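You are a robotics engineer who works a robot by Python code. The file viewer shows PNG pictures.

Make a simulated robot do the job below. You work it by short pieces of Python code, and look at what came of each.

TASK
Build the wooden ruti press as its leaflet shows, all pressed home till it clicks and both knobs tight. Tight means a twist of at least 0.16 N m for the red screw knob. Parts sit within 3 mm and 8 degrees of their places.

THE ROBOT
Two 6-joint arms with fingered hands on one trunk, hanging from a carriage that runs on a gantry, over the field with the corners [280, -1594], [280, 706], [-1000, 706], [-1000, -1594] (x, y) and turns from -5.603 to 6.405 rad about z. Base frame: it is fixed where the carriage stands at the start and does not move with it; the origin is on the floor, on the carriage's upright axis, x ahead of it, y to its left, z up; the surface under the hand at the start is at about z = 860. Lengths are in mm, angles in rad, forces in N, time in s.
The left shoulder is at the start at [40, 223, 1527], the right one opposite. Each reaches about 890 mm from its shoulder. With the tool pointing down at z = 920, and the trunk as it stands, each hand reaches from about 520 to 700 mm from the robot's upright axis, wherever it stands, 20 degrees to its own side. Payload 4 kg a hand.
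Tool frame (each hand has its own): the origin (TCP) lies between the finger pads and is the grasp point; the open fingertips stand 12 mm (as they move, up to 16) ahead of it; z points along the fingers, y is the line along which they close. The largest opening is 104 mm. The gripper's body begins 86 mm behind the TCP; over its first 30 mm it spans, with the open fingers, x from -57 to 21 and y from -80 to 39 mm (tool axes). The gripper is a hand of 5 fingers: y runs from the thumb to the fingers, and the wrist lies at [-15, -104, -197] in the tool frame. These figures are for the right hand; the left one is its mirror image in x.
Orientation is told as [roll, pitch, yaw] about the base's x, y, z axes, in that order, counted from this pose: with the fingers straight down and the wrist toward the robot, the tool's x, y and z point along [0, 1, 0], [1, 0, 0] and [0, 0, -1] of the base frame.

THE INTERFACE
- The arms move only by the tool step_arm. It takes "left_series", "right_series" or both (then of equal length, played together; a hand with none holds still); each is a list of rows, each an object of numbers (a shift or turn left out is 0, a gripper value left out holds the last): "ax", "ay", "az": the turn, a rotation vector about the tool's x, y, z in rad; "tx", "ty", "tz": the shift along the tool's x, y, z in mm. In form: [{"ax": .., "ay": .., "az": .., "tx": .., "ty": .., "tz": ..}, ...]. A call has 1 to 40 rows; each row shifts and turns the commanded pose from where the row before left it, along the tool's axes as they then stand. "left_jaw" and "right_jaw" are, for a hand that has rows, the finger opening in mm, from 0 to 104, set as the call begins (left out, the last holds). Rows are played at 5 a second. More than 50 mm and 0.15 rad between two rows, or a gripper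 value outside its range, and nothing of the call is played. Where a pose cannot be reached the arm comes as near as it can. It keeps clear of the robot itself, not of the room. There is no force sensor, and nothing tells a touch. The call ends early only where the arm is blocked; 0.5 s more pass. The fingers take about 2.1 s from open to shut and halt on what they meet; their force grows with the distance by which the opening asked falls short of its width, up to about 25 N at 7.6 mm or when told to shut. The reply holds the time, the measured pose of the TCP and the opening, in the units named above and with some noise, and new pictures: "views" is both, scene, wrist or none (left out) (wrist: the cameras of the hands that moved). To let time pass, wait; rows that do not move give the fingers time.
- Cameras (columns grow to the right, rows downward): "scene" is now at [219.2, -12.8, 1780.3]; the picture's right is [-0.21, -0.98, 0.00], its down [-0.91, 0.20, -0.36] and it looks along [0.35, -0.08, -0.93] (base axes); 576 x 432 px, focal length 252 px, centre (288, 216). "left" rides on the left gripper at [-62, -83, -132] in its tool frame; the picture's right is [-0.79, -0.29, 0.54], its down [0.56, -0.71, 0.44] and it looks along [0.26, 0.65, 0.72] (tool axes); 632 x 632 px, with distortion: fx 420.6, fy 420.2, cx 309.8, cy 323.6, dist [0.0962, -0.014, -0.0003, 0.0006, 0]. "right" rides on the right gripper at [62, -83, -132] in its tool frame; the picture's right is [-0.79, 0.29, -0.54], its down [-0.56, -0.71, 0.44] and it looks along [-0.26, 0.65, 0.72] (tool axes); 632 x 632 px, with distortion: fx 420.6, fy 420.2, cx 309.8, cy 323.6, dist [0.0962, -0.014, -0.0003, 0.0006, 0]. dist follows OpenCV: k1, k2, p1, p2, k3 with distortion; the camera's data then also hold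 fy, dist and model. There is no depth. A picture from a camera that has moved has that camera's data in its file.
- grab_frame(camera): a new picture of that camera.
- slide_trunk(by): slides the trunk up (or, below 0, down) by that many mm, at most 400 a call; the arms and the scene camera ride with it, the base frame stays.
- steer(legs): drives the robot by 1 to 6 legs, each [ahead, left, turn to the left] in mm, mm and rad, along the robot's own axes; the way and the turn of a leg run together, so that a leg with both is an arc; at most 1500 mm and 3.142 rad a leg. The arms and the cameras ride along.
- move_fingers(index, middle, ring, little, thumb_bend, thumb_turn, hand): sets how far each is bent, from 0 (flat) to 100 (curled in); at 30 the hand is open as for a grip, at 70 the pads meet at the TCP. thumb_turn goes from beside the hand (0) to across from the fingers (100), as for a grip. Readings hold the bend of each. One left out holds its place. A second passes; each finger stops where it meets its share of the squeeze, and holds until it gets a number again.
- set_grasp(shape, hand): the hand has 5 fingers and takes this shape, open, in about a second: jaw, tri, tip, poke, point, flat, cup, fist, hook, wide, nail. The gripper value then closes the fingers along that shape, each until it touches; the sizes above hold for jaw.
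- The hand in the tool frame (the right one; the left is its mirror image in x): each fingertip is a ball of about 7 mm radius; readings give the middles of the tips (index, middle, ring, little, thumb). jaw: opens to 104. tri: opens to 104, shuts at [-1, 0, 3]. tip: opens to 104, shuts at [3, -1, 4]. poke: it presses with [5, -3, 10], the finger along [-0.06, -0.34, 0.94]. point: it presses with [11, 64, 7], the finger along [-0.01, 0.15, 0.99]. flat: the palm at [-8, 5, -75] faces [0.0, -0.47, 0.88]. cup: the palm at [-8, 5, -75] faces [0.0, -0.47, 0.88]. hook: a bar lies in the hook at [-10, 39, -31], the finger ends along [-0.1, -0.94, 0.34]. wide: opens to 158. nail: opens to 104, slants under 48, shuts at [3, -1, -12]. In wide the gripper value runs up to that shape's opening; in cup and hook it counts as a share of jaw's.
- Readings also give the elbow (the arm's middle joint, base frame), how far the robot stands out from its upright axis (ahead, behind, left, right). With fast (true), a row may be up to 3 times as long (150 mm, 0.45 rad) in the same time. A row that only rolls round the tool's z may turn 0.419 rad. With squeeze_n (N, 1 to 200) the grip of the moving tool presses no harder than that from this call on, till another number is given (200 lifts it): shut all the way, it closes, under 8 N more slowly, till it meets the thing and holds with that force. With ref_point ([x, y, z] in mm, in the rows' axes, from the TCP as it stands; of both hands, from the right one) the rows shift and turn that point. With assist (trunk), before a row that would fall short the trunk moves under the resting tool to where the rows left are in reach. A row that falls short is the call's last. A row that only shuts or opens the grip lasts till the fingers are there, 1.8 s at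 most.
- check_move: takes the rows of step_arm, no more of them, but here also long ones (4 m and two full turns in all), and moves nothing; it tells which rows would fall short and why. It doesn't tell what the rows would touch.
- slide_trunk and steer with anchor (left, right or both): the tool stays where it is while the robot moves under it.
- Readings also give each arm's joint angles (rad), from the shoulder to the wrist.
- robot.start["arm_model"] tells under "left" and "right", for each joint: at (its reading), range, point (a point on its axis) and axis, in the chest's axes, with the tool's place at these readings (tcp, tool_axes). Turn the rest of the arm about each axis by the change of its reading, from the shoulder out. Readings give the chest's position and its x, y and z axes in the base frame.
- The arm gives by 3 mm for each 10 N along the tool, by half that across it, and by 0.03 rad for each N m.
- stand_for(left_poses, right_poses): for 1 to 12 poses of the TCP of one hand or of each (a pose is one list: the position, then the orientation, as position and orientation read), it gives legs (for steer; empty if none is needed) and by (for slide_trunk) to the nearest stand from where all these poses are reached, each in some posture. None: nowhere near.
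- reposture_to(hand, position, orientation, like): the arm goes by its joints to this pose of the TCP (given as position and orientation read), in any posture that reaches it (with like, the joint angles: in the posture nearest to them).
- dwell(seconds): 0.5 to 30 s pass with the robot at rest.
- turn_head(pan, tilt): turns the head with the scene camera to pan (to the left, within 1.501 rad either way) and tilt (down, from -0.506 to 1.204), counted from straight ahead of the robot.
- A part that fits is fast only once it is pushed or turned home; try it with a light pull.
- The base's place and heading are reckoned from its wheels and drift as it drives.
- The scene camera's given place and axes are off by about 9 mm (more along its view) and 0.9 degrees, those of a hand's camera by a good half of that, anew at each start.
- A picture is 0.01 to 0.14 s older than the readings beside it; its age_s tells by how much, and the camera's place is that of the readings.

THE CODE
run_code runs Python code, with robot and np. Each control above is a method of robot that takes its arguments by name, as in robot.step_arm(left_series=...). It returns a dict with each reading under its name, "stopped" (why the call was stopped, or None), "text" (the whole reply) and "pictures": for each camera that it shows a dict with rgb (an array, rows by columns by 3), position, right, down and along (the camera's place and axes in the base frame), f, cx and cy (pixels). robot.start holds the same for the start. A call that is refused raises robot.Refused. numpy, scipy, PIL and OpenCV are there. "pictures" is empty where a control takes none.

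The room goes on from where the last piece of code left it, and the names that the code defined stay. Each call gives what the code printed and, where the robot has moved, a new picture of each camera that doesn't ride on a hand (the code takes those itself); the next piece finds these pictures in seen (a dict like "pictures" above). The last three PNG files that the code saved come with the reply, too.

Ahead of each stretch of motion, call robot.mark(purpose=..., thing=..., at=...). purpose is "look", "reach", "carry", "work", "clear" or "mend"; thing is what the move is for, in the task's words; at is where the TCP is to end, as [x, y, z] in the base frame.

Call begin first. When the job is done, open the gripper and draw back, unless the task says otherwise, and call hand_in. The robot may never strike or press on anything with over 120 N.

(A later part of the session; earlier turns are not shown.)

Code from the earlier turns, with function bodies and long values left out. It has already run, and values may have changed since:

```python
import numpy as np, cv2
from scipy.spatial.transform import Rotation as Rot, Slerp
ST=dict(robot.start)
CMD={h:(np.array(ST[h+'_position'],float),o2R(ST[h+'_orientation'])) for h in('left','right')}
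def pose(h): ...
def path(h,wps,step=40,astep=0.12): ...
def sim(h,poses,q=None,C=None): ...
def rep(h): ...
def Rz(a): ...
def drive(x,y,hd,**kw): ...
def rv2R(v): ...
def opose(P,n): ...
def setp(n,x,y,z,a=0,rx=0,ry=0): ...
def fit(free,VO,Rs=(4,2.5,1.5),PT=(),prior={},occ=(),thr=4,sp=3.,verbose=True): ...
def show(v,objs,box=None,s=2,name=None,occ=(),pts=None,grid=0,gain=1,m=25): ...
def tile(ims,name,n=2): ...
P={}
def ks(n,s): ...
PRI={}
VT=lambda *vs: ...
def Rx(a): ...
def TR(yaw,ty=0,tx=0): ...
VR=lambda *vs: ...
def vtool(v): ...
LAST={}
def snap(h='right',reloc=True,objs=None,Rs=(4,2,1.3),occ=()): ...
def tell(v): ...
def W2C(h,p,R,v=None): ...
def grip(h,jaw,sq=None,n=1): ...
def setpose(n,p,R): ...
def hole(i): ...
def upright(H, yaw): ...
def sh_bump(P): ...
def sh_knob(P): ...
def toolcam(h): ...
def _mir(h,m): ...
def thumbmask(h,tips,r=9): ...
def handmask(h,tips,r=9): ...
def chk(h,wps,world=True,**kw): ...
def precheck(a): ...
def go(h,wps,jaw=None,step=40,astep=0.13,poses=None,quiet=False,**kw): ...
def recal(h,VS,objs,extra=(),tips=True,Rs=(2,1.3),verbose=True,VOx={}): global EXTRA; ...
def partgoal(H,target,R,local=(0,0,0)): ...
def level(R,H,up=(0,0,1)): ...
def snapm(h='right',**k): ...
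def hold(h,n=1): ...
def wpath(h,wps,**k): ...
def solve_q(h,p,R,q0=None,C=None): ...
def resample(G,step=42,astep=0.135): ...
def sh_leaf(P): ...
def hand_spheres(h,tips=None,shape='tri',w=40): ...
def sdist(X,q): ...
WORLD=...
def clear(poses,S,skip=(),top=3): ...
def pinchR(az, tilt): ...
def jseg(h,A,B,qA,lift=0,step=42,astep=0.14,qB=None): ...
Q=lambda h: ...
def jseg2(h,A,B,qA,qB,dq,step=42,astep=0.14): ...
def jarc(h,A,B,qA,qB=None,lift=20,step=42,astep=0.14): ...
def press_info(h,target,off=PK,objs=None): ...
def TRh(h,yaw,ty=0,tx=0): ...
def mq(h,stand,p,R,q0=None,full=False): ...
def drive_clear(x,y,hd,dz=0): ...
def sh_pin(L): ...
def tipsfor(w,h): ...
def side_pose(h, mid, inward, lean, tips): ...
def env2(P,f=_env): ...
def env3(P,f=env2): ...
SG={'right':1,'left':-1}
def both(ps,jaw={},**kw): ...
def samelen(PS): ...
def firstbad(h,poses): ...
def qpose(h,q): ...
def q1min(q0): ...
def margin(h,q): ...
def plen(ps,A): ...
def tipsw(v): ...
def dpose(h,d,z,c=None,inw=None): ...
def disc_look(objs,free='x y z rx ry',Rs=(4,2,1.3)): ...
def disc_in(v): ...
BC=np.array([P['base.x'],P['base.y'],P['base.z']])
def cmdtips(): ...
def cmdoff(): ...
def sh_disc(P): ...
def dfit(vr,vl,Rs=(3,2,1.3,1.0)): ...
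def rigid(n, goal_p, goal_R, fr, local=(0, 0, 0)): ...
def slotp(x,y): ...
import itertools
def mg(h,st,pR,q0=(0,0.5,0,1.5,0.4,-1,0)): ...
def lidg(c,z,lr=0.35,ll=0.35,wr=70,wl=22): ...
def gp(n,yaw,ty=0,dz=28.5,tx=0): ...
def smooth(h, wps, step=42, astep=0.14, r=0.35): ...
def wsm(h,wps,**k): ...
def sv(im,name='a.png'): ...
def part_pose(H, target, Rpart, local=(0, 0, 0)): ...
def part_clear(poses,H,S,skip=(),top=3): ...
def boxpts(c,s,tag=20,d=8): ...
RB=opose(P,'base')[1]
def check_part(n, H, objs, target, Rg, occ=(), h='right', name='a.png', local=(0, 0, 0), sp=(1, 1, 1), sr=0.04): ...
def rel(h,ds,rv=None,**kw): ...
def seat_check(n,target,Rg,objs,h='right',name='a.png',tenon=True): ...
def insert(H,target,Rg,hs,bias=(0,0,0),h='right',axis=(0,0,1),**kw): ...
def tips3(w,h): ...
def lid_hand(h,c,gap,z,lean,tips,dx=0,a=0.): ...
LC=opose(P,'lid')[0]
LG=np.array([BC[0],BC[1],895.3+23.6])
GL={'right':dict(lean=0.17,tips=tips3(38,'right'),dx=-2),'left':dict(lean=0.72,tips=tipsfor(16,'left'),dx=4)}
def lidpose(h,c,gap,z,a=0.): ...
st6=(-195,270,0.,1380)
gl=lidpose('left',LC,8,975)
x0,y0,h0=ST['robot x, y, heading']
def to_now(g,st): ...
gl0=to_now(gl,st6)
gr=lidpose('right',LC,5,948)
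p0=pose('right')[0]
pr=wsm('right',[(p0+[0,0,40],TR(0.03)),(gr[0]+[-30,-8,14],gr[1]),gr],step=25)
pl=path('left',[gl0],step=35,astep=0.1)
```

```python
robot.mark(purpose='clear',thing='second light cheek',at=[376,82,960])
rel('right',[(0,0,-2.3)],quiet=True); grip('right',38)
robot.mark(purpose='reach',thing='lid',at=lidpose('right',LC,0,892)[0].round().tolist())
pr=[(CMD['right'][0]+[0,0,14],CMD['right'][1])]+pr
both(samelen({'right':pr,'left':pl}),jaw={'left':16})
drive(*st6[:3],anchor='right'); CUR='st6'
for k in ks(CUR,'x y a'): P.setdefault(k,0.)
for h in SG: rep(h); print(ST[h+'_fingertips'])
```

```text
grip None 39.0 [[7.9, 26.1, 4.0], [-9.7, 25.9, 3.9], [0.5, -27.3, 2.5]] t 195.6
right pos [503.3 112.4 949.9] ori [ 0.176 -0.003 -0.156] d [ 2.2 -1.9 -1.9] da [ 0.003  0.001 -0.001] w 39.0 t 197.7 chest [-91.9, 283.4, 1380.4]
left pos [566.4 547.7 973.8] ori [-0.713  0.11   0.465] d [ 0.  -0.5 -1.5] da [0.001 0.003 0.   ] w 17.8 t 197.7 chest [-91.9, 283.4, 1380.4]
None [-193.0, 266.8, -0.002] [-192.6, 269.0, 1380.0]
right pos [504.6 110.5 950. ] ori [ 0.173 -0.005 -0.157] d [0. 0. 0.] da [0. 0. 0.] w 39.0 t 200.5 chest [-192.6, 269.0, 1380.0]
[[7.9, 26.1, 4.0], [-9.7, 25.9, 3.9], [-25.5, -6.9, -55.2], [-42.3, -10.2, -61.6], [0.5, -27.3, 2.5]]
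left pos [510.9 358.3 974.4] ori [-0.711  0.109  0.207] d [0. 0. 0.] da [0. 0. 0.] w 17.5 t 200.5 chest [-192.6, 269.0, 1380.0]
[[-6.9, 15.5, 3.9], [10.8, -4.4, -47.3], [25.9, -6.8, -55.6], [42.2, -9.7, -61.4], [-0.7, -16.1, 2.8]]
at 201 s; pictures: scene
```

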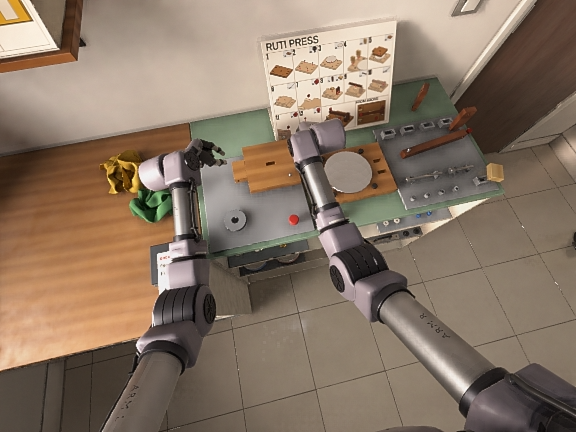

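```python
v=snap('scene'); fit(ks(CUR,'x y a'),{v:['knob2','lid','base','disc','lever']},Rs=(4,2,1.3),prior={CUR+'.x':(0,5),CUR+'.y':(0,5),CUR+'.a':(0,0.01)})
vr=snap('right',objs=['lid','base','cheek1','cheek2']); vl=snap('left',objs=['lid','base','cheek1','cheek2','disc'])
for h in SG: GL[h]['tips']=np.array(ST[h+'_fingertips'])
tile([show(v,['lid','base','cheek1','cheek2','leaf'],s=1.3) for v in(vr,vl)],'a.png',2)
PSx={'right':wpath('right',[(*lidpose('right',LC,4,915),12),(*lidpose('right',LC,3.3,892.5),8)]),'left':wpath('left',[(*lidpose('left',LC,6,912),22),(*lidpose('left',LC,3.3,889),8)])}
for h in SG: print(h,len(PSx[h]),clear(PSx[h],hand_spheres(h,ST[h+'_fingertips'])),sim(h,PSx[h]))
```

```text
edges {'S86': (515, 0.23)} pts 
st6.x=-0.30(0.22)  st6.y=0.17(0.26)  st6.a=0.0006(0.0010)
 reloc n=420 med=0.16 [ 1.53  0.71 -0.58] [-0.0002 -0.0005 -0.0011]
R87 tool [504.92 110.35 950.24] true-cmd [ 0.32 -0.15  0.24] [-0.002  -0.0001 -0.0039] tips [[7.9, 26.1, 4.0], [-9.7, 25.9, 3.9], [0.5, -27.3, 2.5]]
 reloc n=369 med=0.18 [ 1.2  -0.45 -0.34] [-0.0007  0.0005  0.0006]
L88 tool [512.97 358.87 974.44] true-cmd [2.07 0.57 0.04] [-0.0024 -0.0027  0.0025] tips [[-6.9, 15.5, 3.9], [10.8, -4.4, -47.3], [-0.7, -16.1, 2.8]]
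right 6 [(1.8, 'lid', 14, 5), (3.6, 'base', 14, 5), (3.7, 'cheek1', 4, 5)] {'margin': np.float64(0.12), 'err': np.float64(0.0), 'jump': np.float64(0.04), 'q': array([ 0.67, -0.17,  0.  ,  0.83, -0.15, -0.84,  0.31])}
left 6 [(1.2, 'lid', 14, 5), (13.0, 'env3', 14, 5), (179.9, 'leaf', 10, 5)] {'margin': np.float64(0.18), 'err': np.float64(0.0), 'jump': np.float64(0.09), 'q': array([ 0.71, -0.11,  0.  ,  0.74,  0.49, -0.76,  0.25])}
at 201 s; pictures: a.png
```

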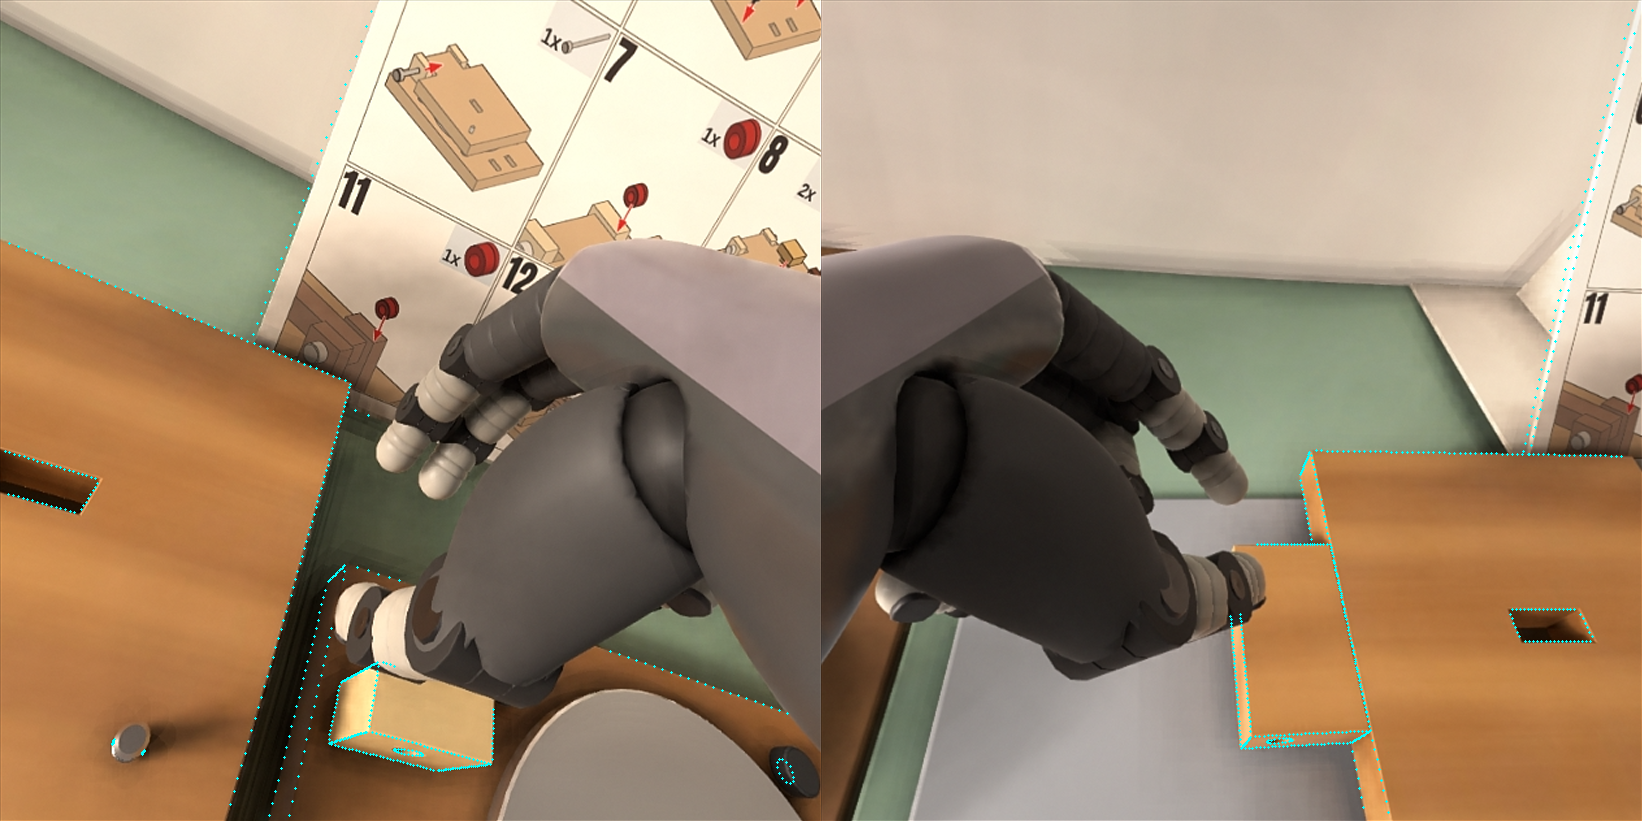

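```python
PSx={'right':wpath('right',[(*lidpose('right',LC,4,915),12),(*lidpose('right',LC,3.5,893),8)]),'left':wpath('left',[(*lidpose('left',LC,7,912),22),(*lidpose('left',LC,4.3,889.5),8)])}
both(samelen(PSx))
vr=snap('right',objs=['lid','base','cheek1']); vl=snap('left',objs=['lid','cheek1'])
c,Rd=opose(P,'lid')
for v in(vr,vl): print(v,((tipsw(v)-c)@Rd).round(1).tolist())
tile([show(v,['lid','base','cheek1','cheek2'],s=1.3) for v in(vr,vl)],'a.png',2)
```

```text
right pos [502.  112.8 895.9] ori [ 0.173 -0.004 -0.137] d [-1.  -1.1  0.7] da [-0.001 -0.    -0.001] w 39.0 t 202.2 chest [-192.8, 268.9, 1380.0]
left pos [506.8 358.  889.3] ori [-0.716  0.106  0.165] d [-0.   2.  -0.2] da [-0.004  0.001 -0.001] w 18.0 t 202.2 chest [-192.8, 268.9, 1380.0]
 reloc n=380 med=0.28 [ 0.92  0.64 -0.3 ] [ 0.0001 -0.0024 -0.0003]
R89 tool [502.55 113.35 895.13] true-cmd [-0.49 -0.54 -0.12] [-0.0022 -0.0022 -0.0021] tips [[7.9, 26.1, 4.0], [-9.7, 25.9, 3.9], [0.5, -27.3, 2.5]]
 reloc n=439 med=0.32 [ 0.17 -1.51 -0.01] [-0.0017 -0.0005  0.0001]
L90 tool [507.94 356.93 889.58] true-cmd [1.12 0.89 0.12] [-0.0067  0.001   0.0019] tips [[-6.9, 15.5, 3.9], [10.8, -4.4, -47.3], [-0.7, -16.1, 2.8]]
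R89 [[24.6, -95.1, -10.4], [-29.4, -95.5, -10.5]]
L90 [[18.6, 138.6, -13.5], [-13.7, 138.5, -13.4]]
at 202 s; pictures: scene, a.png
```

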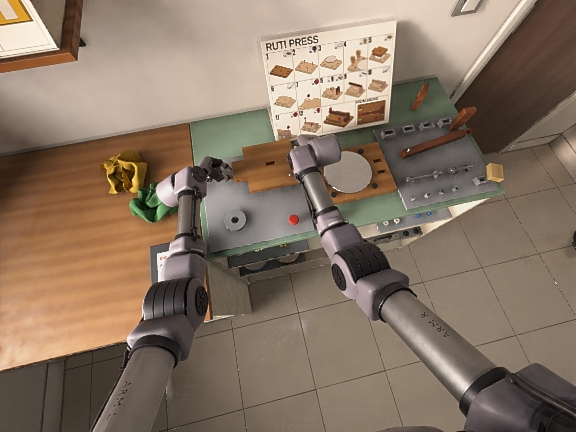

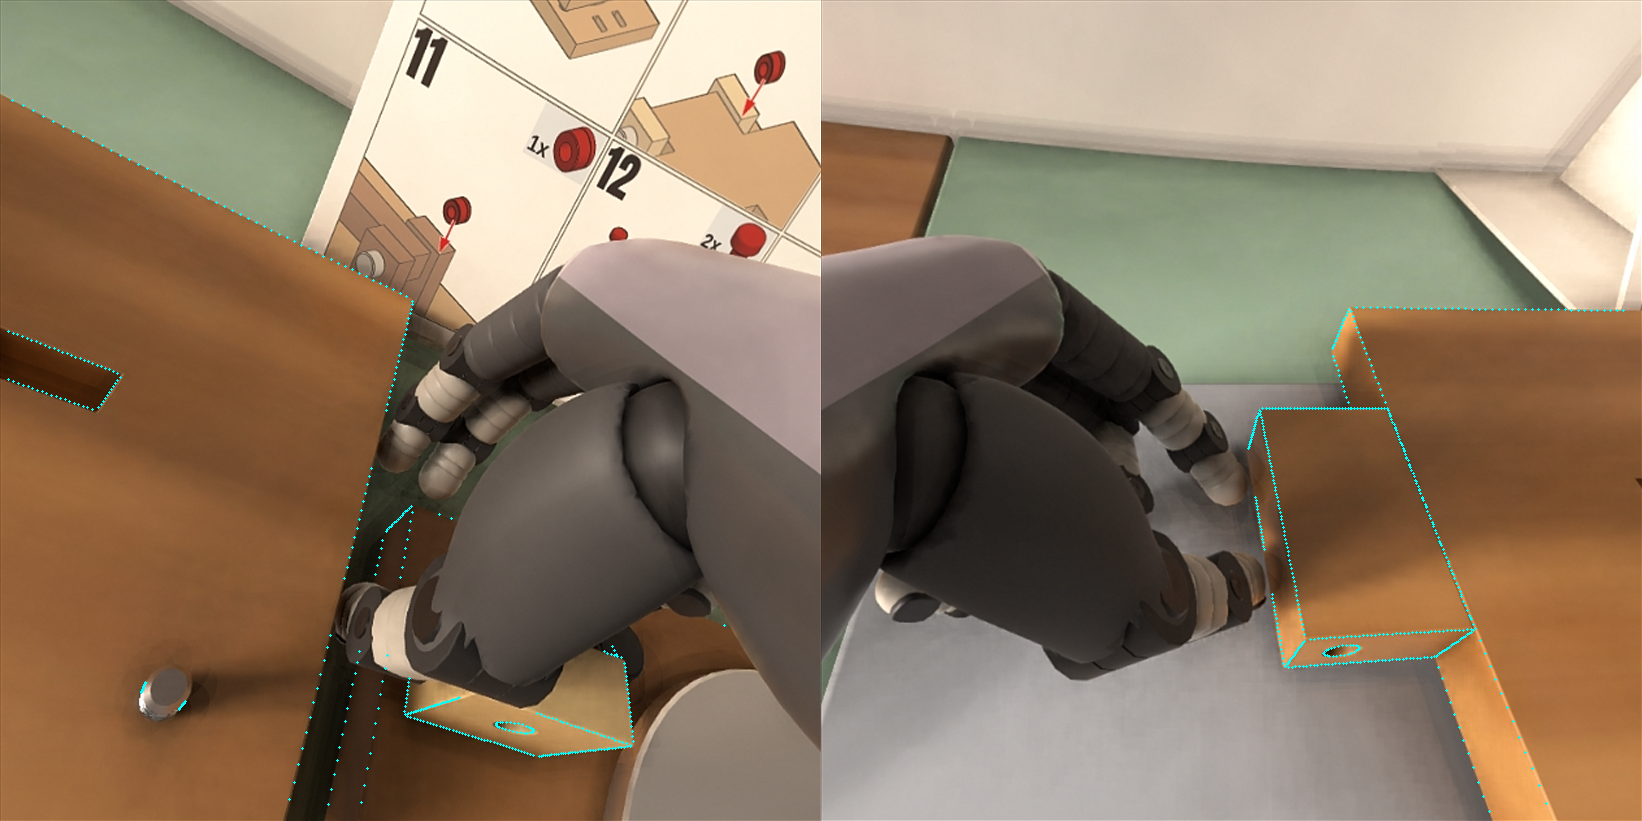

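```python
PSx={}
for h,z,g in(('right',890.5,-6.5),('left',889,-8)):
    PSx[h]=[W2C(h,*lidpose(h,LC,gp_,z)) for gp_ in(0.5,g*0.4,g*0.75,g)]
both(PSx)
robot.mark(purpose='carry',thing='lid',at=[418,-127,908])
both({h:[(CMD[h][0]+[0,0,z],CMD[h][1]) for z in(2,6,12,20)] for h in SG})
def lid_look(oR,oL,Rs=(8,5,3,1.5),name='a.png',s=1.3):
    vr=snap('right',objs=oR,occ=['lid']); vl=snap('left',objs=oL,occ=['lid'])
    fit(ks('lid','x y z a rx ry'),{vr:['lid'],vl:['lid']},Rs=Rs,sp=3,verbose=False)
    fit(ks('lid','x y z a rx ry')+VT(vr,vl)+VR(vr,vl),{vr:oR+['lid'],vl:oL+['lid']},Rs=(2,1.2),sp=2.5,prior=PRI,verbose=False)
    c,Rd=opose(P,'lid'); print('lid',c.round(2),Rot.from_matrix(Rd@RB.T).as_rotvec().round(4))
    for v in(vr,vl): print(v,((tipsw(v)-c)@Rd).round(1).tolist(),np.round([P[k] for k in VT(v)],1))
    tile([show(vr,oR+['lid'],s=s),show(vl,oL+['lid'],s=s)],name,2); return vr,vl
P['lid.z']+=18
vr,vl=lid_look(['base','cheek1','disc'],['cheek1','cheek2','base'])
```

```text
right pos [503.4 116.9 893.2] ori [ 0.159 -0.006 -0.148] d [-0.5 -7.4  0.1] da [-0.016 -0.002 -0.01 ] w 37.6 t 203.4 chest [-192.8, 268.9, 1380.0]
left pos [509.6 352.5 888.7] ori [-0.698  0.101  0.176] d [ 1.8  9.1 -0.2] da [0.01  0.003 0.008] w 15.6 t 203.4 chest [-192.8, 268.9, 1380.0]
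right pos [503.5 116.4 912.4] ori [ 0.158 -0.007 -0.144] d [-0.4 -7.9 -0.7] da [-0.017 -0.003 -0.006] w 37.7 t 204.6 chest [-192.9, 268.9, 1380.0]
left pos [507.2 352.5 907.9] ori [-0.694  0.102  0.176] d [-0.6  9.1 -1. ] da [0.014 0.005 0.007] w 15.0 t 204.6 chest [-192.9, 268.9, 1380.0]
 reloc n=304 med=0.25 [ 1.27 -0.31 -1.25] [ 0.0001  0.0009 -0.0024]
R91 tool [504.   116.   911.99] true-cmd [ 0.14 -8.27 -1.11] [-0.0141 -0.0007 -0.0102] tips [[8.3, 26.0, 4.6], [-9.7, 25.9, 3.9], [-0.9, -26.6, 3.3]]
 reloc n=1 med=9.00 [0. 0. 0.] [0. 0. 0.]
L92 tool [508.13 353.38 907.85] true-cmd [ 0.37  9.96 -1.04] [0.0141 0.0045 0.0058] tips [[-7.2, 14.8, 3.7], [10.8, -4.4, -47.3], [0.9, -15.5, 2.3]]
lid [504.12 212.73 923.25] [-0.0144 -0.01   -0.0109]
R91 [[27.9, -91.1, -16.0], [-25.4, -93.2, -15.9]] [ 1.3 -0.1 -1.3]
L92 [[18.9, 135.8, -12.3], [-12.5, 137.2, -13.0]] [ 0.6 -0.   1. ]
at 205 s; pictures: scene, a.png
```

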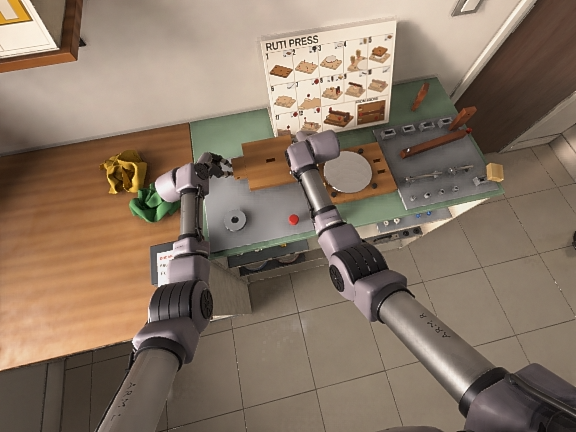

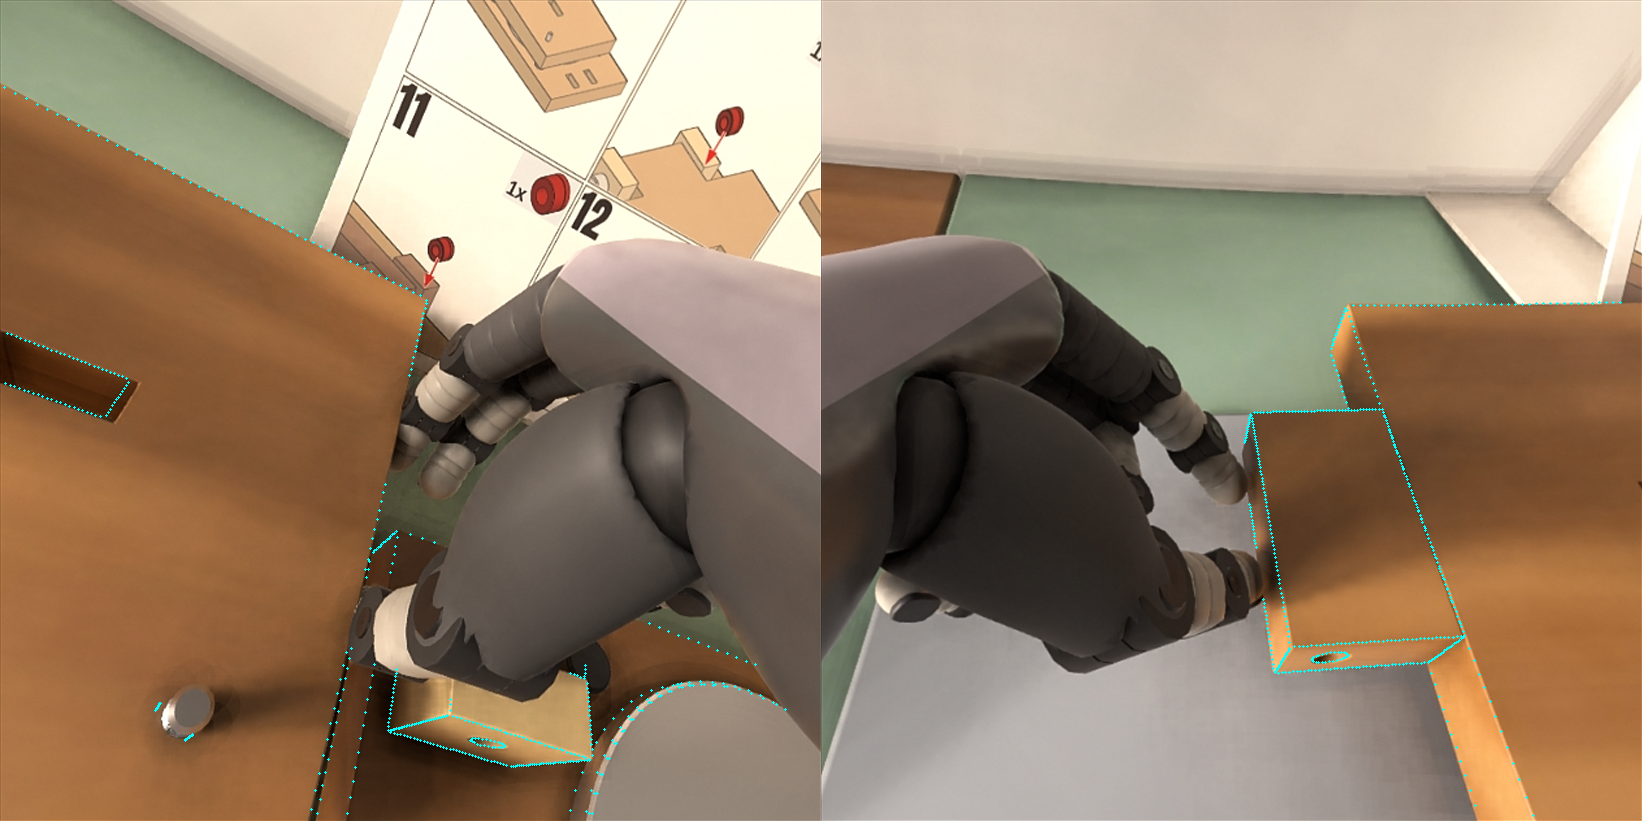

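```python
both({h:[(CMD[h][0]+[0,0,z],CMD[h][1]) for z in(8,20,32,39)] for h in SG})
P['lid.z']+=39
x0,y0,h0=ST['robot x, y, heading']; c=np.array([504.6,212.0])
rel_=Rz(-h0)[:2,:2]@(c-[x0,y0]); hd=0.004; tgt=BC[:2]-Rz(hd)[:2,:2]@rel_; print(tgt)
WORLD.remove('lid'); print(drive_clear(tgt[0],tgt[1],hd))
print(cmdoff())
```

```text
right pos [502.9 115.8 949.9] ori [ 0.161 -0.006 -0.141] d [-1.  -8.5 -2.2] da [-0.014 -0.003 -0.003] w 39.8 t 205.9 chest [-193.0, 268.9, 1380.0]
left pos [507.2 351.1 946.1] ori [-0.694  0.1    0.174] d [-0.6  7.7 -1.8] da [0.014 0.003 0.005] w 18.6 t 205.9 chest [-193.0, 268.9, 1380.0]
[-277.82515558   16.95492232]
{'left': ([(22.4, 'cheek1', 10, 23), (23.8, 'cheek2', 14, 24)], array([422., 105., 946.])), 'right': ([(15.2, 'cheek1', 14, 2), (42.2, 'disc', 11, 11)], array([ 419., -130.,  950.]))}
{'left': array([ 1. , -7.2,  1.3]), 'right': array([0.5, 8.7, 1.7])}
at 206 s; pictures: scene
```

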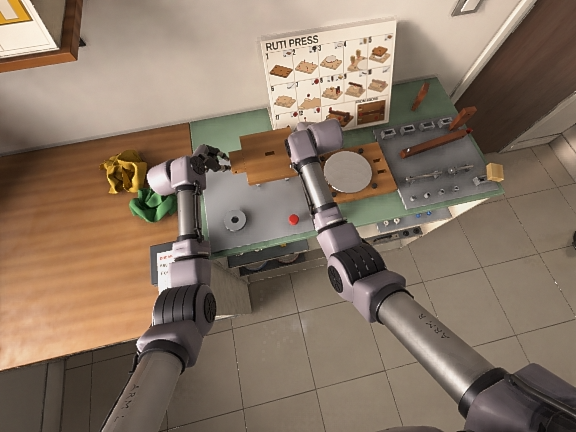

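```python
drive(tgt[0],tgt[1],hd); CUR='st7'
for k in ks(CUR,'x y a'): P.setdefault(k,0.)
v=snap('scene'); fit(ks(CUR,'x y a'),{v:['knob1','knob2','trayR','lever']},Rs=(3,2,1.3),prior={CUR+'.x':(0,3),CUR+'.y':(0,3),CUR+'.a':(0,0.005)})
x1,y1,h1=ST['robot x, y, heading']; c=np.array([x1,y1])+Rz(h1)[:2,:2]@rel_
setp('lid',c[0],c[1],960.5,-0.006+h1-h0,-0.01,-0.01)
vr,vl=lid_look(['base','leaf','bump1','bump2','bump3','bump4'],['base','cheek1','cheek2','leaf'],Rs=(12,8,5,3,1.5))
```

```text
None [-277.9, 17.0, 0.002] [-278.5, 19.5, 1380.8]
edges {'S93': (202, 0.34)} pts 
st7.x=-1.15(0.59)  st7.y=1.15(0.50)  st7.a=-0.0002(0.0016)
 reloc n=89 med=0.08 [ 0.32 -0.71  0.04] [-0.001  -0.0002  0.0001]
R94 tool [ 419.39 -130.87  950.46] true-cmd [ 0.69 -0.97 -0.54] [-0.0002 -0.0015 -0.0005] tips [[8.1, 26.6, 4.1], [-9.7, 25.9, 3.9], [0.2, -26.3, 2.2]]
 reloc n=257 med=0.58 [ 0.88 -0.55  0.67] [-0.0002 -0.0003 -0.0022]
L95 tool [423.92 107.8  946.96] true-cmd [1.22 3.1  0.06] [ 0.0007  0.0007 -0.0018] tips [[-6.9, 15.4, 5.5], [10.8, -4.4, -47.3], [1.3, -17.5, 3.7]]
lid [419.68 -32.53 959.94] [-0.0092 -0.0404 -0.0041]
R94 [[27.4, -93.2, -14.2], [-26.0, -94.3, -11.9]] [ 0.5 -0.7 -0.2]
L95 [[19.6, 134.6, -13.9], [-14.3, 135.9, -13.0]] [ 1.2 -0.5  0.8]
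at 208 s; pictures: scene, a.png
```

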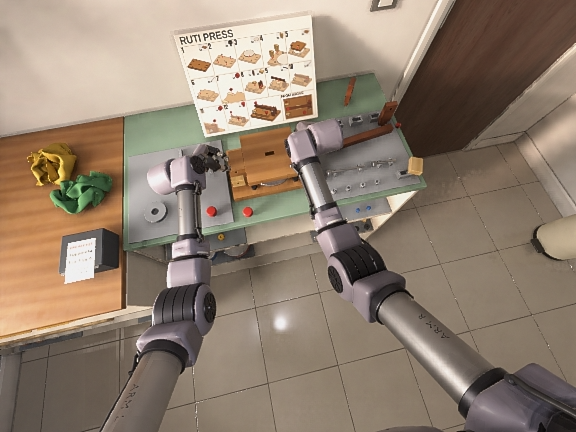

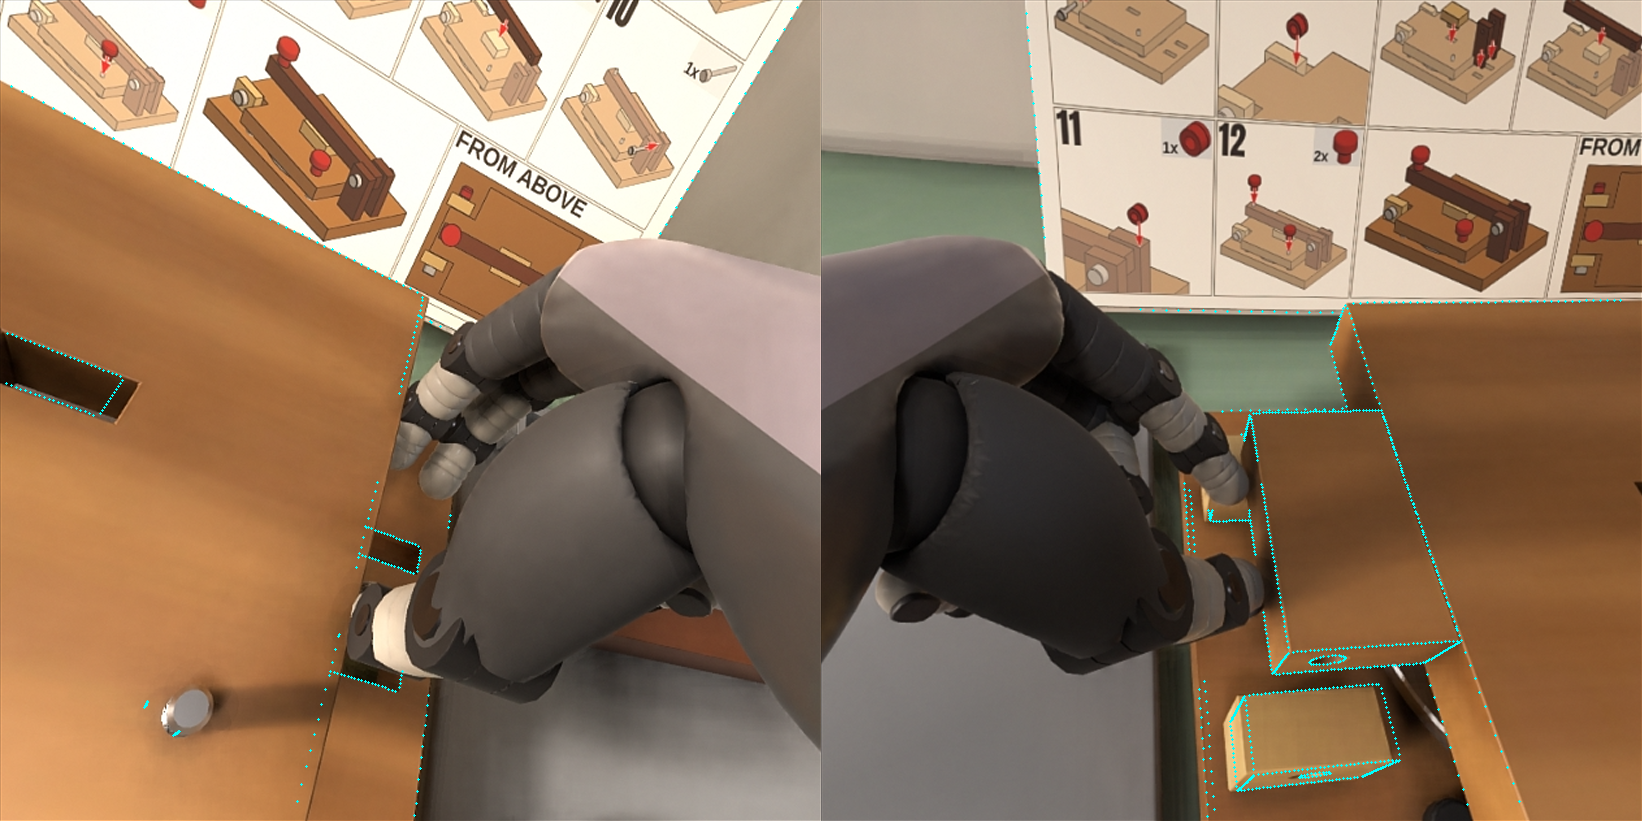

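```python
for k in VT(vl)+VR(vl): P[k]=0.
for i in range(3): PRI[vl+'.t%d'%i]=(0,2.5); PRI[vr+'.t%d'%i]=(0,1.5)
fit(VT(vl)+VR(vl),{vl:['base','cheek1','cheek2']},Rs=(10,7,4,2,1.2),sp=2.5,prior=PRI,occ=['lid']); tell(vl)
setp('lid',420.3,-36.5,960.5,-0.004,-0.01,-0.02)
fit(ks('lid','x y z a rx ry'),{vr:['lid'],vl:['lid']},Rs=(10,7,4,2,1.3),sp=3)
tile([show(vr,['base','lid'],s=1.3),show(vl,['base','cheek1','cheek2','lid'],s=1.3)],'a.png',2)
```

```text
edges {'L95': (334, 0.28)} pts 
L95.t0=0.88(0.19)  L95.t1=-3.00(0.28)  L95.t2=0.25(0.22)  L95.r0=-0.0010(0.0014)  L95.r1=-0.0008(0.0010)  L95.r2=0.0030(0.0009)
L95 tool [424.1  105.61 946.6 ] true-cmd [ 1.4   0.91 -0.3 ] [-0.0001  0.0002  0.0034] tips [[-6.9, 15.4, 5.5], [10.8, -4.4, -47.3], [1.3, -17.5, 3.7]]
edges {'L95': (414, 0.23), 'R94': (128, 0.26)} pts 
lid.x=420.34(0.09)  lid.y=-34.81(0.06)  lid.z=959.27(0.15)  lid.a=-0.0014(0.0007)  lid.rx=-0.0072(0.0010)  lid.ry=-0.0429(0.0012)
at 208 s; pictures: a.png
```

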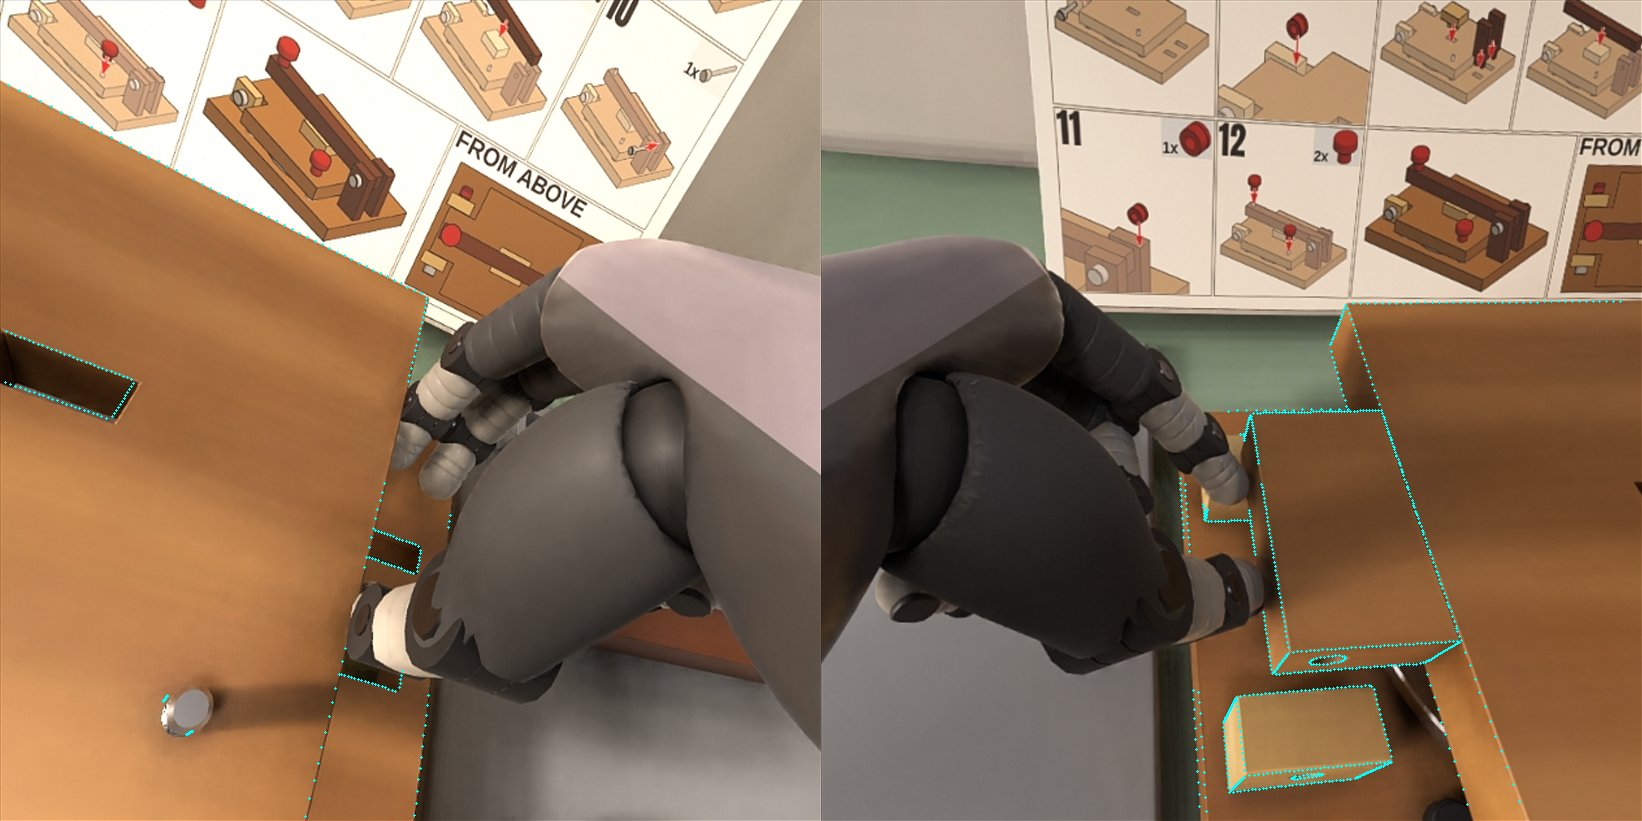

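```python
oR=['base','bump1','bump2','bump3','bump4']; oL=['base','cheek1','cheek2']
fit(ks('lid','x y z a rx ry')+VT(vr,vl)+VR(vr,vl),{vr:oR+['lid'],vl:oL+['lid']},Rs=(2,1.2),sp=2.5,prior=PRI)
LGz=895.3+23.5
PSx=rigid('lid',[BC[0],BC[1],LGz+30],RB,[0.4,0.8,1.0])
both(PSx)
setpose('lid',np.array([BC[0],BC[1],LGz+30]),RB)
def lid_look(oR,oL,Rs=(6,4,2.5,1.5),name='a.png',s=1.3):
    vs=[]
    for h,o in(('right',oR),('left',oL)):
        vp=LAST[h]; v=snap(h,reloc=False); vs.append(v)
        for i in range(3): PRI[v+'.t%d'%i]=(0,2.0)
        fit(VT(v)+VR(v),{v:o},Rs=(8,5,3,1.5),sp=2.5,prior=PRI,occ=['lid'],verbose=False)
    vr,vl=vs
    fit(ks('lid','x y z a rx ry'),{vr:['lid'],vl:['lid']},Rs=Rs,sp=3,verbose=False)
    fit(ks('lid','x y z a rx ry')+VT(vr,vl)+VR(vr,vl),{vr:oR+['lid'],vl:oL+['lid']},Rs=(2,1.2),sp=2.5,prior=PRI,verbose=False)
    c,Rd=opose(P,'lid'); print('lid-goal',(c-[BC[0],BC[1],LGz]).round(2),Rot.from_matrix(Rd@RB.T).as_rotvec().round(4),'hinge',(c+Rd@[0,115.1,-11.5]-slotp(0,115)-[0,0,20]).round(2))
    for v in(vr,vl): print(v,((tipsw(v)-c)@Rd).round(1).tolist(),np.round([P[k] for k in VT(v)],1))
    tile([show(vr,oR+['lid'],s=s),show(vl,oL+['lid'],s=s)],name,2); return vr,vl
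vr,vl=lid_look(oR,oL)
```

```text
edges {'L95': (783, 0.22), 'R94': (242, 0.14)} pts 
lid.x=420.30(0.10)  lid.y=-34.83(0.10)  lid.z=959.29(0.23)  lid.a=-0.0014(0.0007)  lid.rx=-0.0068(0.0012)  lid.ry=-0.0448(0.0013)  R94.t0=0.66(0.22)  R94.t1=-0.27(0.19)  R94.t2=0.55(0.28)  L95.t0=0.72(0.17)  L95.t1=-3.13(0.22)  L95.t2=0.17(0.21)  R94.r0=-0.0021(0.0008)  R94.r1=0.0024(0.0012)  R94.r2=0.0006(0.0007)  L95.r0=-0.0004(0.0011)  L95.r1=-0.0019(0.0009)  L95.r2=0.0027(0.0007)
right pos [ 418.1 -129.3  939. ] ori [ 0.162  0.038 -0.141] d [-0.1 -0.6 -0.9] da [ 0.001 -0.    -0.002] w 36.7 t 209.5 chest [-278.5, 19.5, 1380.8]
left pos [423.  106.  936.6] ori [-0.678  0.14   0.179] d [ 0.9  0.  -0.7] da [ 0.002 -0.005  0.001] w 16.4 t 209.5 chest [-278.5, 19.5, 1380.8]
R96 tool [ 416.76 -128.09  940.23] true-cmd [-1.4   0.57  0.29] [ 0.0005 -0.0007 -0.0014] tips [[8.0, 25.4, 3.9], [-9.7, 25.9, 3.9], [0.3, -27.0, 3.0]]
L97 tool [422.04 109.12 936.27] true-cmd [-0.09  3.17 -1.  ] [ 0.0011 -0.0036 -0.0015] tips [[-6.4, 15.2, 3.6], [10.8, -4.4, -47.3], [1.0, -16.6, 2.9]]
lid-goal [ 0.05  0.03 29.58] [-0.0046  0.0136 -0.0037] hinge [ 0.32  0.07 29.04]
R96 [[25.1, -90.4, -11.7], [-27.8, -91.1, -10.6]] [ 2.1 -0.9  0.3]
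L97 [[18.7, 136.1, -11.8], [-13.9, 136.2, -11.9]] [ 0.8 -2.9  0.2]
at 209 s; pictures: scene, a.png
```

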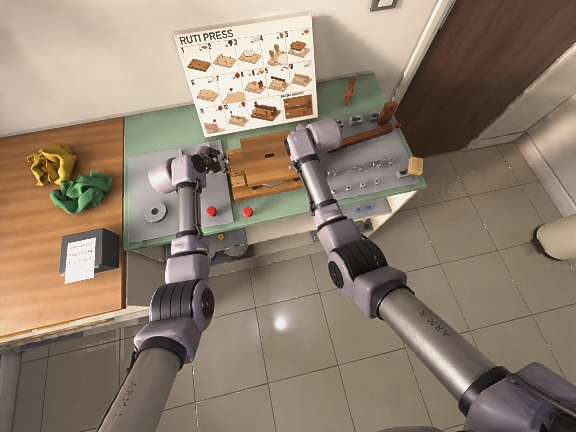

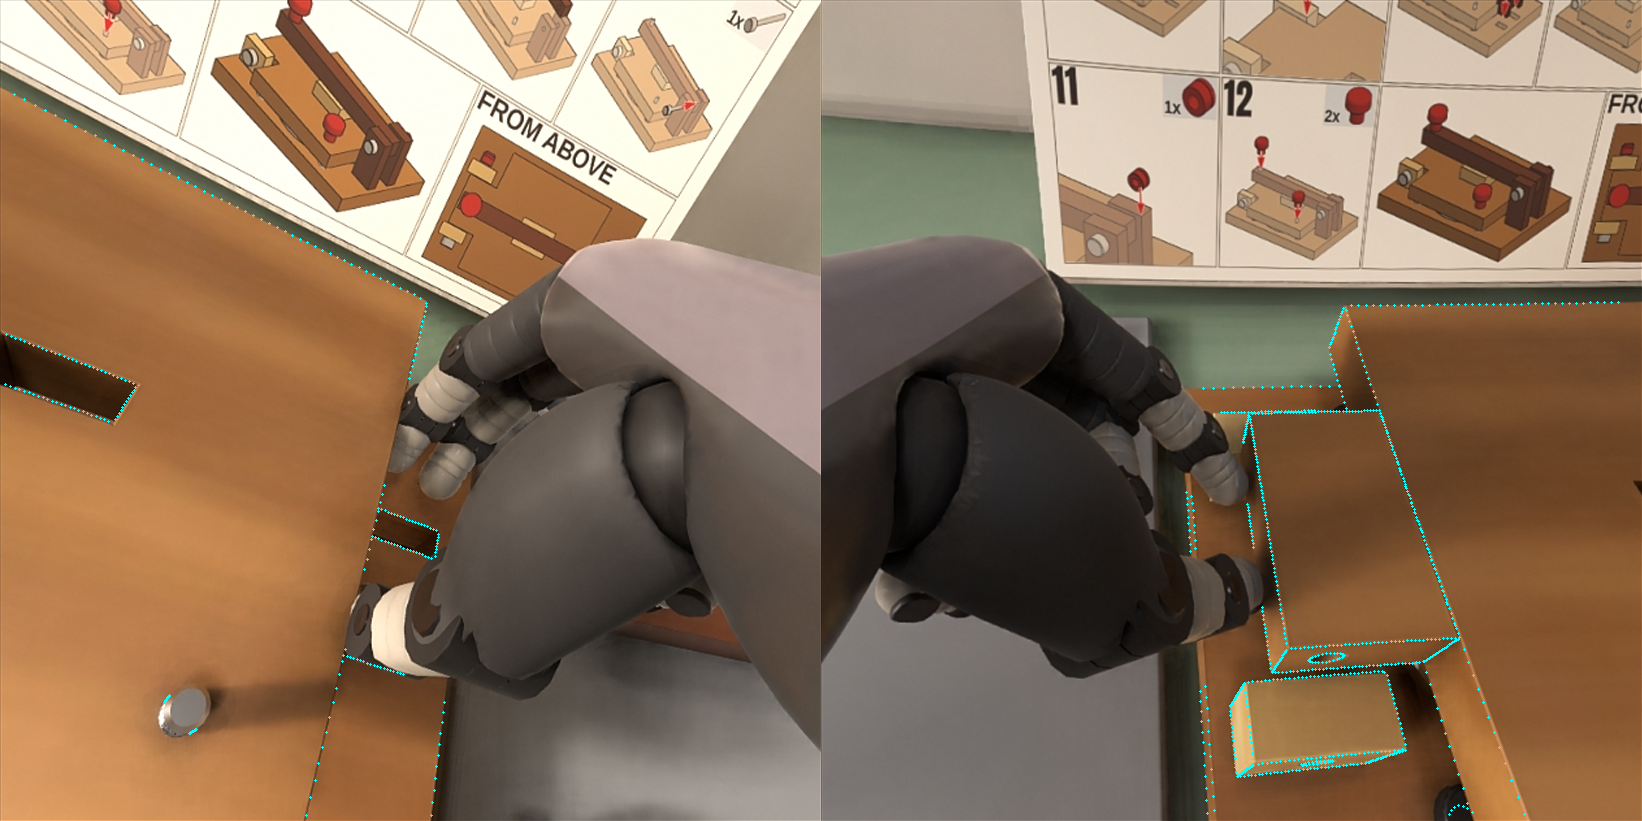

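```python
c,Rd=opose(P,'lid'); Rgoal=rv2R(Rot.from_matrix(Rd@RB.T).as_rotvec()*0.4)@RB
PSx=rigid('lid',[BC[0],BC[1],LGz+2.2],Rgoal,[0.07,0.15,0.3,0.5,0.7,0.88,1.0])
for h in SG:
    pt,Rt=vtool(LAST[h]); print(h,clear([(pt-[0,0,z],Rt) for z in(0,10,20,29.5)],hand_spheres(h,ST[h+'_fingertips'])))
both(PSx)
setpose('lid',np.array([BC[0],BC[1],LGz+2.2]),Rgoal)
vr,vl=lid_look(oR,oL)
```

```text
right [(10.0, 'base', 11, 3), (11.5, 'disc', 10, 3), (32.2, 'bump3', 14, 3)]
left [(4.5, 'cheek1', 10, 3), (5.2, 'cheek2', 14, 3), (11.2, 'base', 14, 3)]
right pos [ 418.7 -129.7  912.7] ori [ 0.163  0.038 -0.148] d [ 0.3 -1.   0.4] da [-0.     0.008 -0.012] w 34.5 t 211.4 chest [-278.5, 19.5, 1380.8]
left pos [420.6 106.3 910.2] ori [-0.682  0.135  0.172] d [-1.3  0.3 -0.1] da [-0.004 -0.002 -0.008] w 15.6 t 211.4 chest [-278.5, 19.5, 1380.8]
R98 tool [ 417.93 -128.35  912.76] true-cmd [-0.46  0.32  0.48] [ 0.0003  0.0067 -0.0124] tips [[8.7, 28.2, 3.6], [-10.0, 24.9, 3.5], [-1.8, -22.7, 2.6]]
L99 tool [421.87 108.77 908.88] true-cmd [ 0.    2.81 -1.41] [-0.0059 -0.003  -0.0083] tips [[-7.3, 13.3, 3.8], [10.8, -4.4, -47.3], [-1.1, -16.3, 3.5]]
lid-goal [ 0.86 -0.73  2.  ] [ 0.0026 -0.0063  0.0132] hinge [-0.58 -0.61  2.29]
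R98 [[26.3, -90.3, -11.0], [-25.6, -92.6, -9.5]] [ 1.3 -0.7  0. ]
L99 [[17.3, 135.3, -11.3], [-12.9, 135.3, -10.8]] [ 0.3 -2.6  1.2]
at 211 s; pictures: scene, a.png
```

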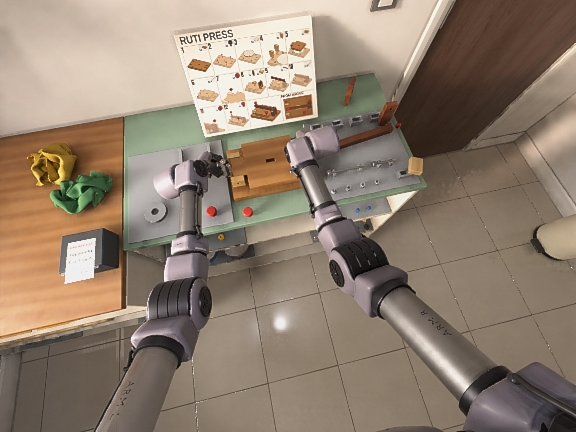

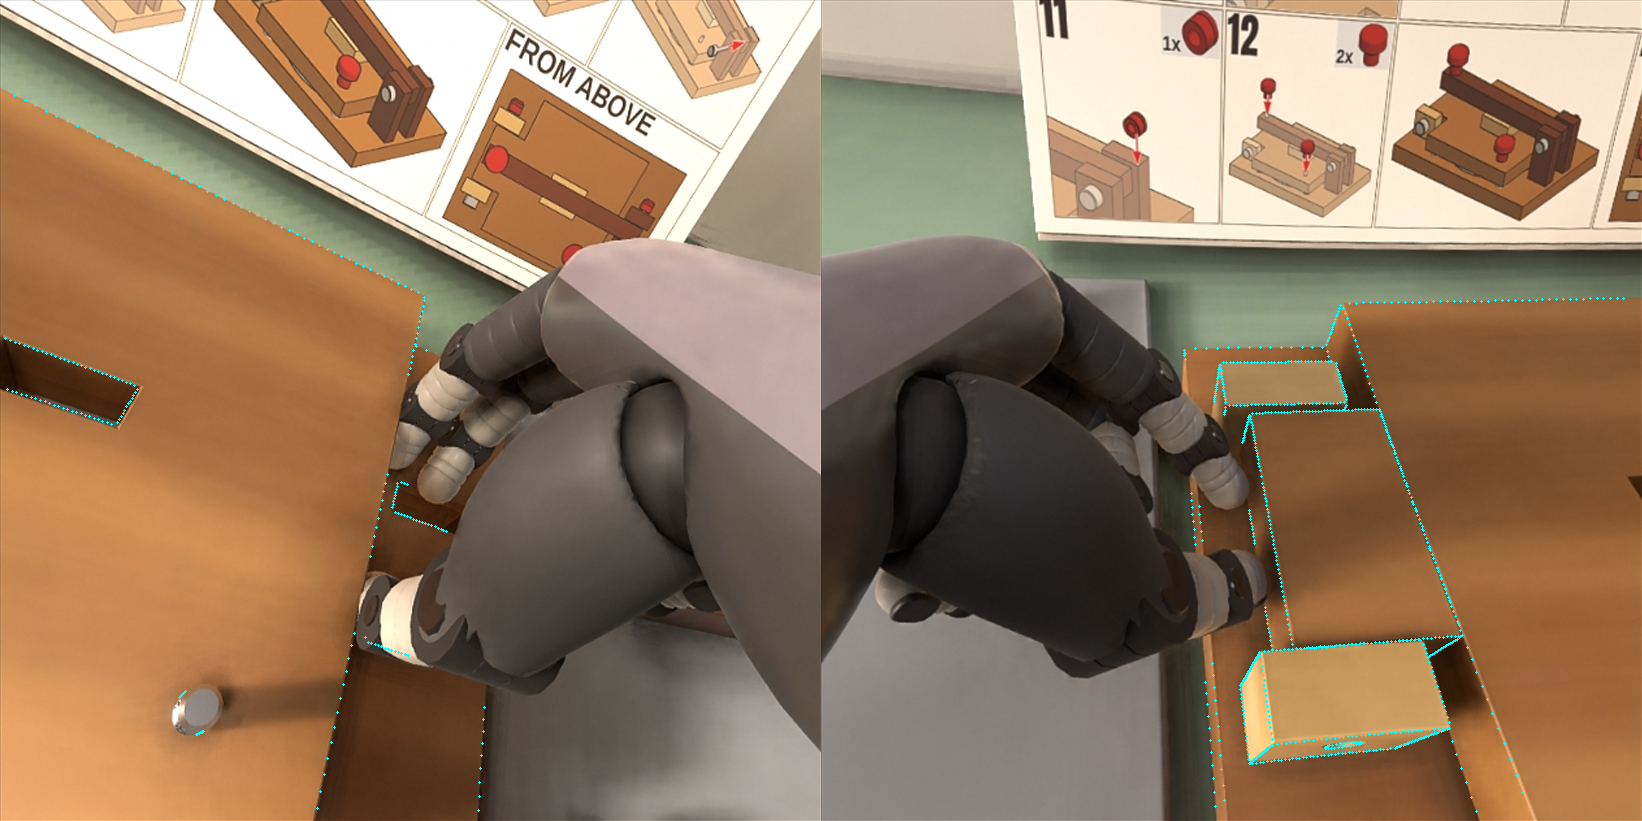

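```python
dR=np.array([-2.0,0.65-2.0,-3.4]); dL=np.array([0.9,0.65+2.2,-3.2])
both({'right':[(CMD['right'][0]+dR*[1,1,s],CMD['right'][1]) for s in(0.2,0.6,1)],'left':[(CMD['left'][0]+dL*[1,1,s],CMD['left'][1]) for s in(0.2,0.6,1)]})
setpose('lid',np.array([BC[0],BC[1],LGz]),RB)
vr,vl=lid_look(oR,oL,Rs=(4,2.5,1.5))
```

```text
right pos [ 417.1 -130.6  911.1] ori [ 0.164  0.035 -0.144] d [ 0.7 -0.6  2.2] da [ 0.     0.004 -0.008] w 37.1 t 212.2 chest [-278.2, 19.3, 1381.0]
left pos [423.1 107.2 908.5] ori [-0.687  0.136  0.171] d [ 0.3 -1.6  1.4] da [-0.009 -0.002 -0.008] w 13.9 t 212.2 chest [-278.2, 19.3, 1381.0]
R100 tool [ 416.63 -128.37  912.26] true-cmd [0.24 1.66 3.39] [ 0.0015  0.0058 -0.0108] tips [[8.7, 28.2, 3.6], [-10.0, 24.9, 3.5], [-1.2, -25.3, 4.2]]
L101 tool [423.83 109.96 909.14] true-cmd [1.07 1.15 2.05] [-0.0083 -0.0015 -0.009 ] tips [[-6.7, 14.1, 3.2], [10.8, -4.4, -47.3], [-1.3, -15.7, 3.9]]
lid-goal [ 1.24 -0.67 -0.66] [ 0.0035 -0.0159  0.0099] hinge [ 0.27 -0.53 -0.27]
R100 [[25.0, -90.4, -9.7], [-29.4, -91.7, -9.0]] [ 1.7 -1.2 -0.4]
L101 [[19.2, 137.1, -10.0], [-11.1, 135.9, -9.5]] [ 0.2 -2.5 -0.3]
at 212 s; pictures: scene, a.png
```

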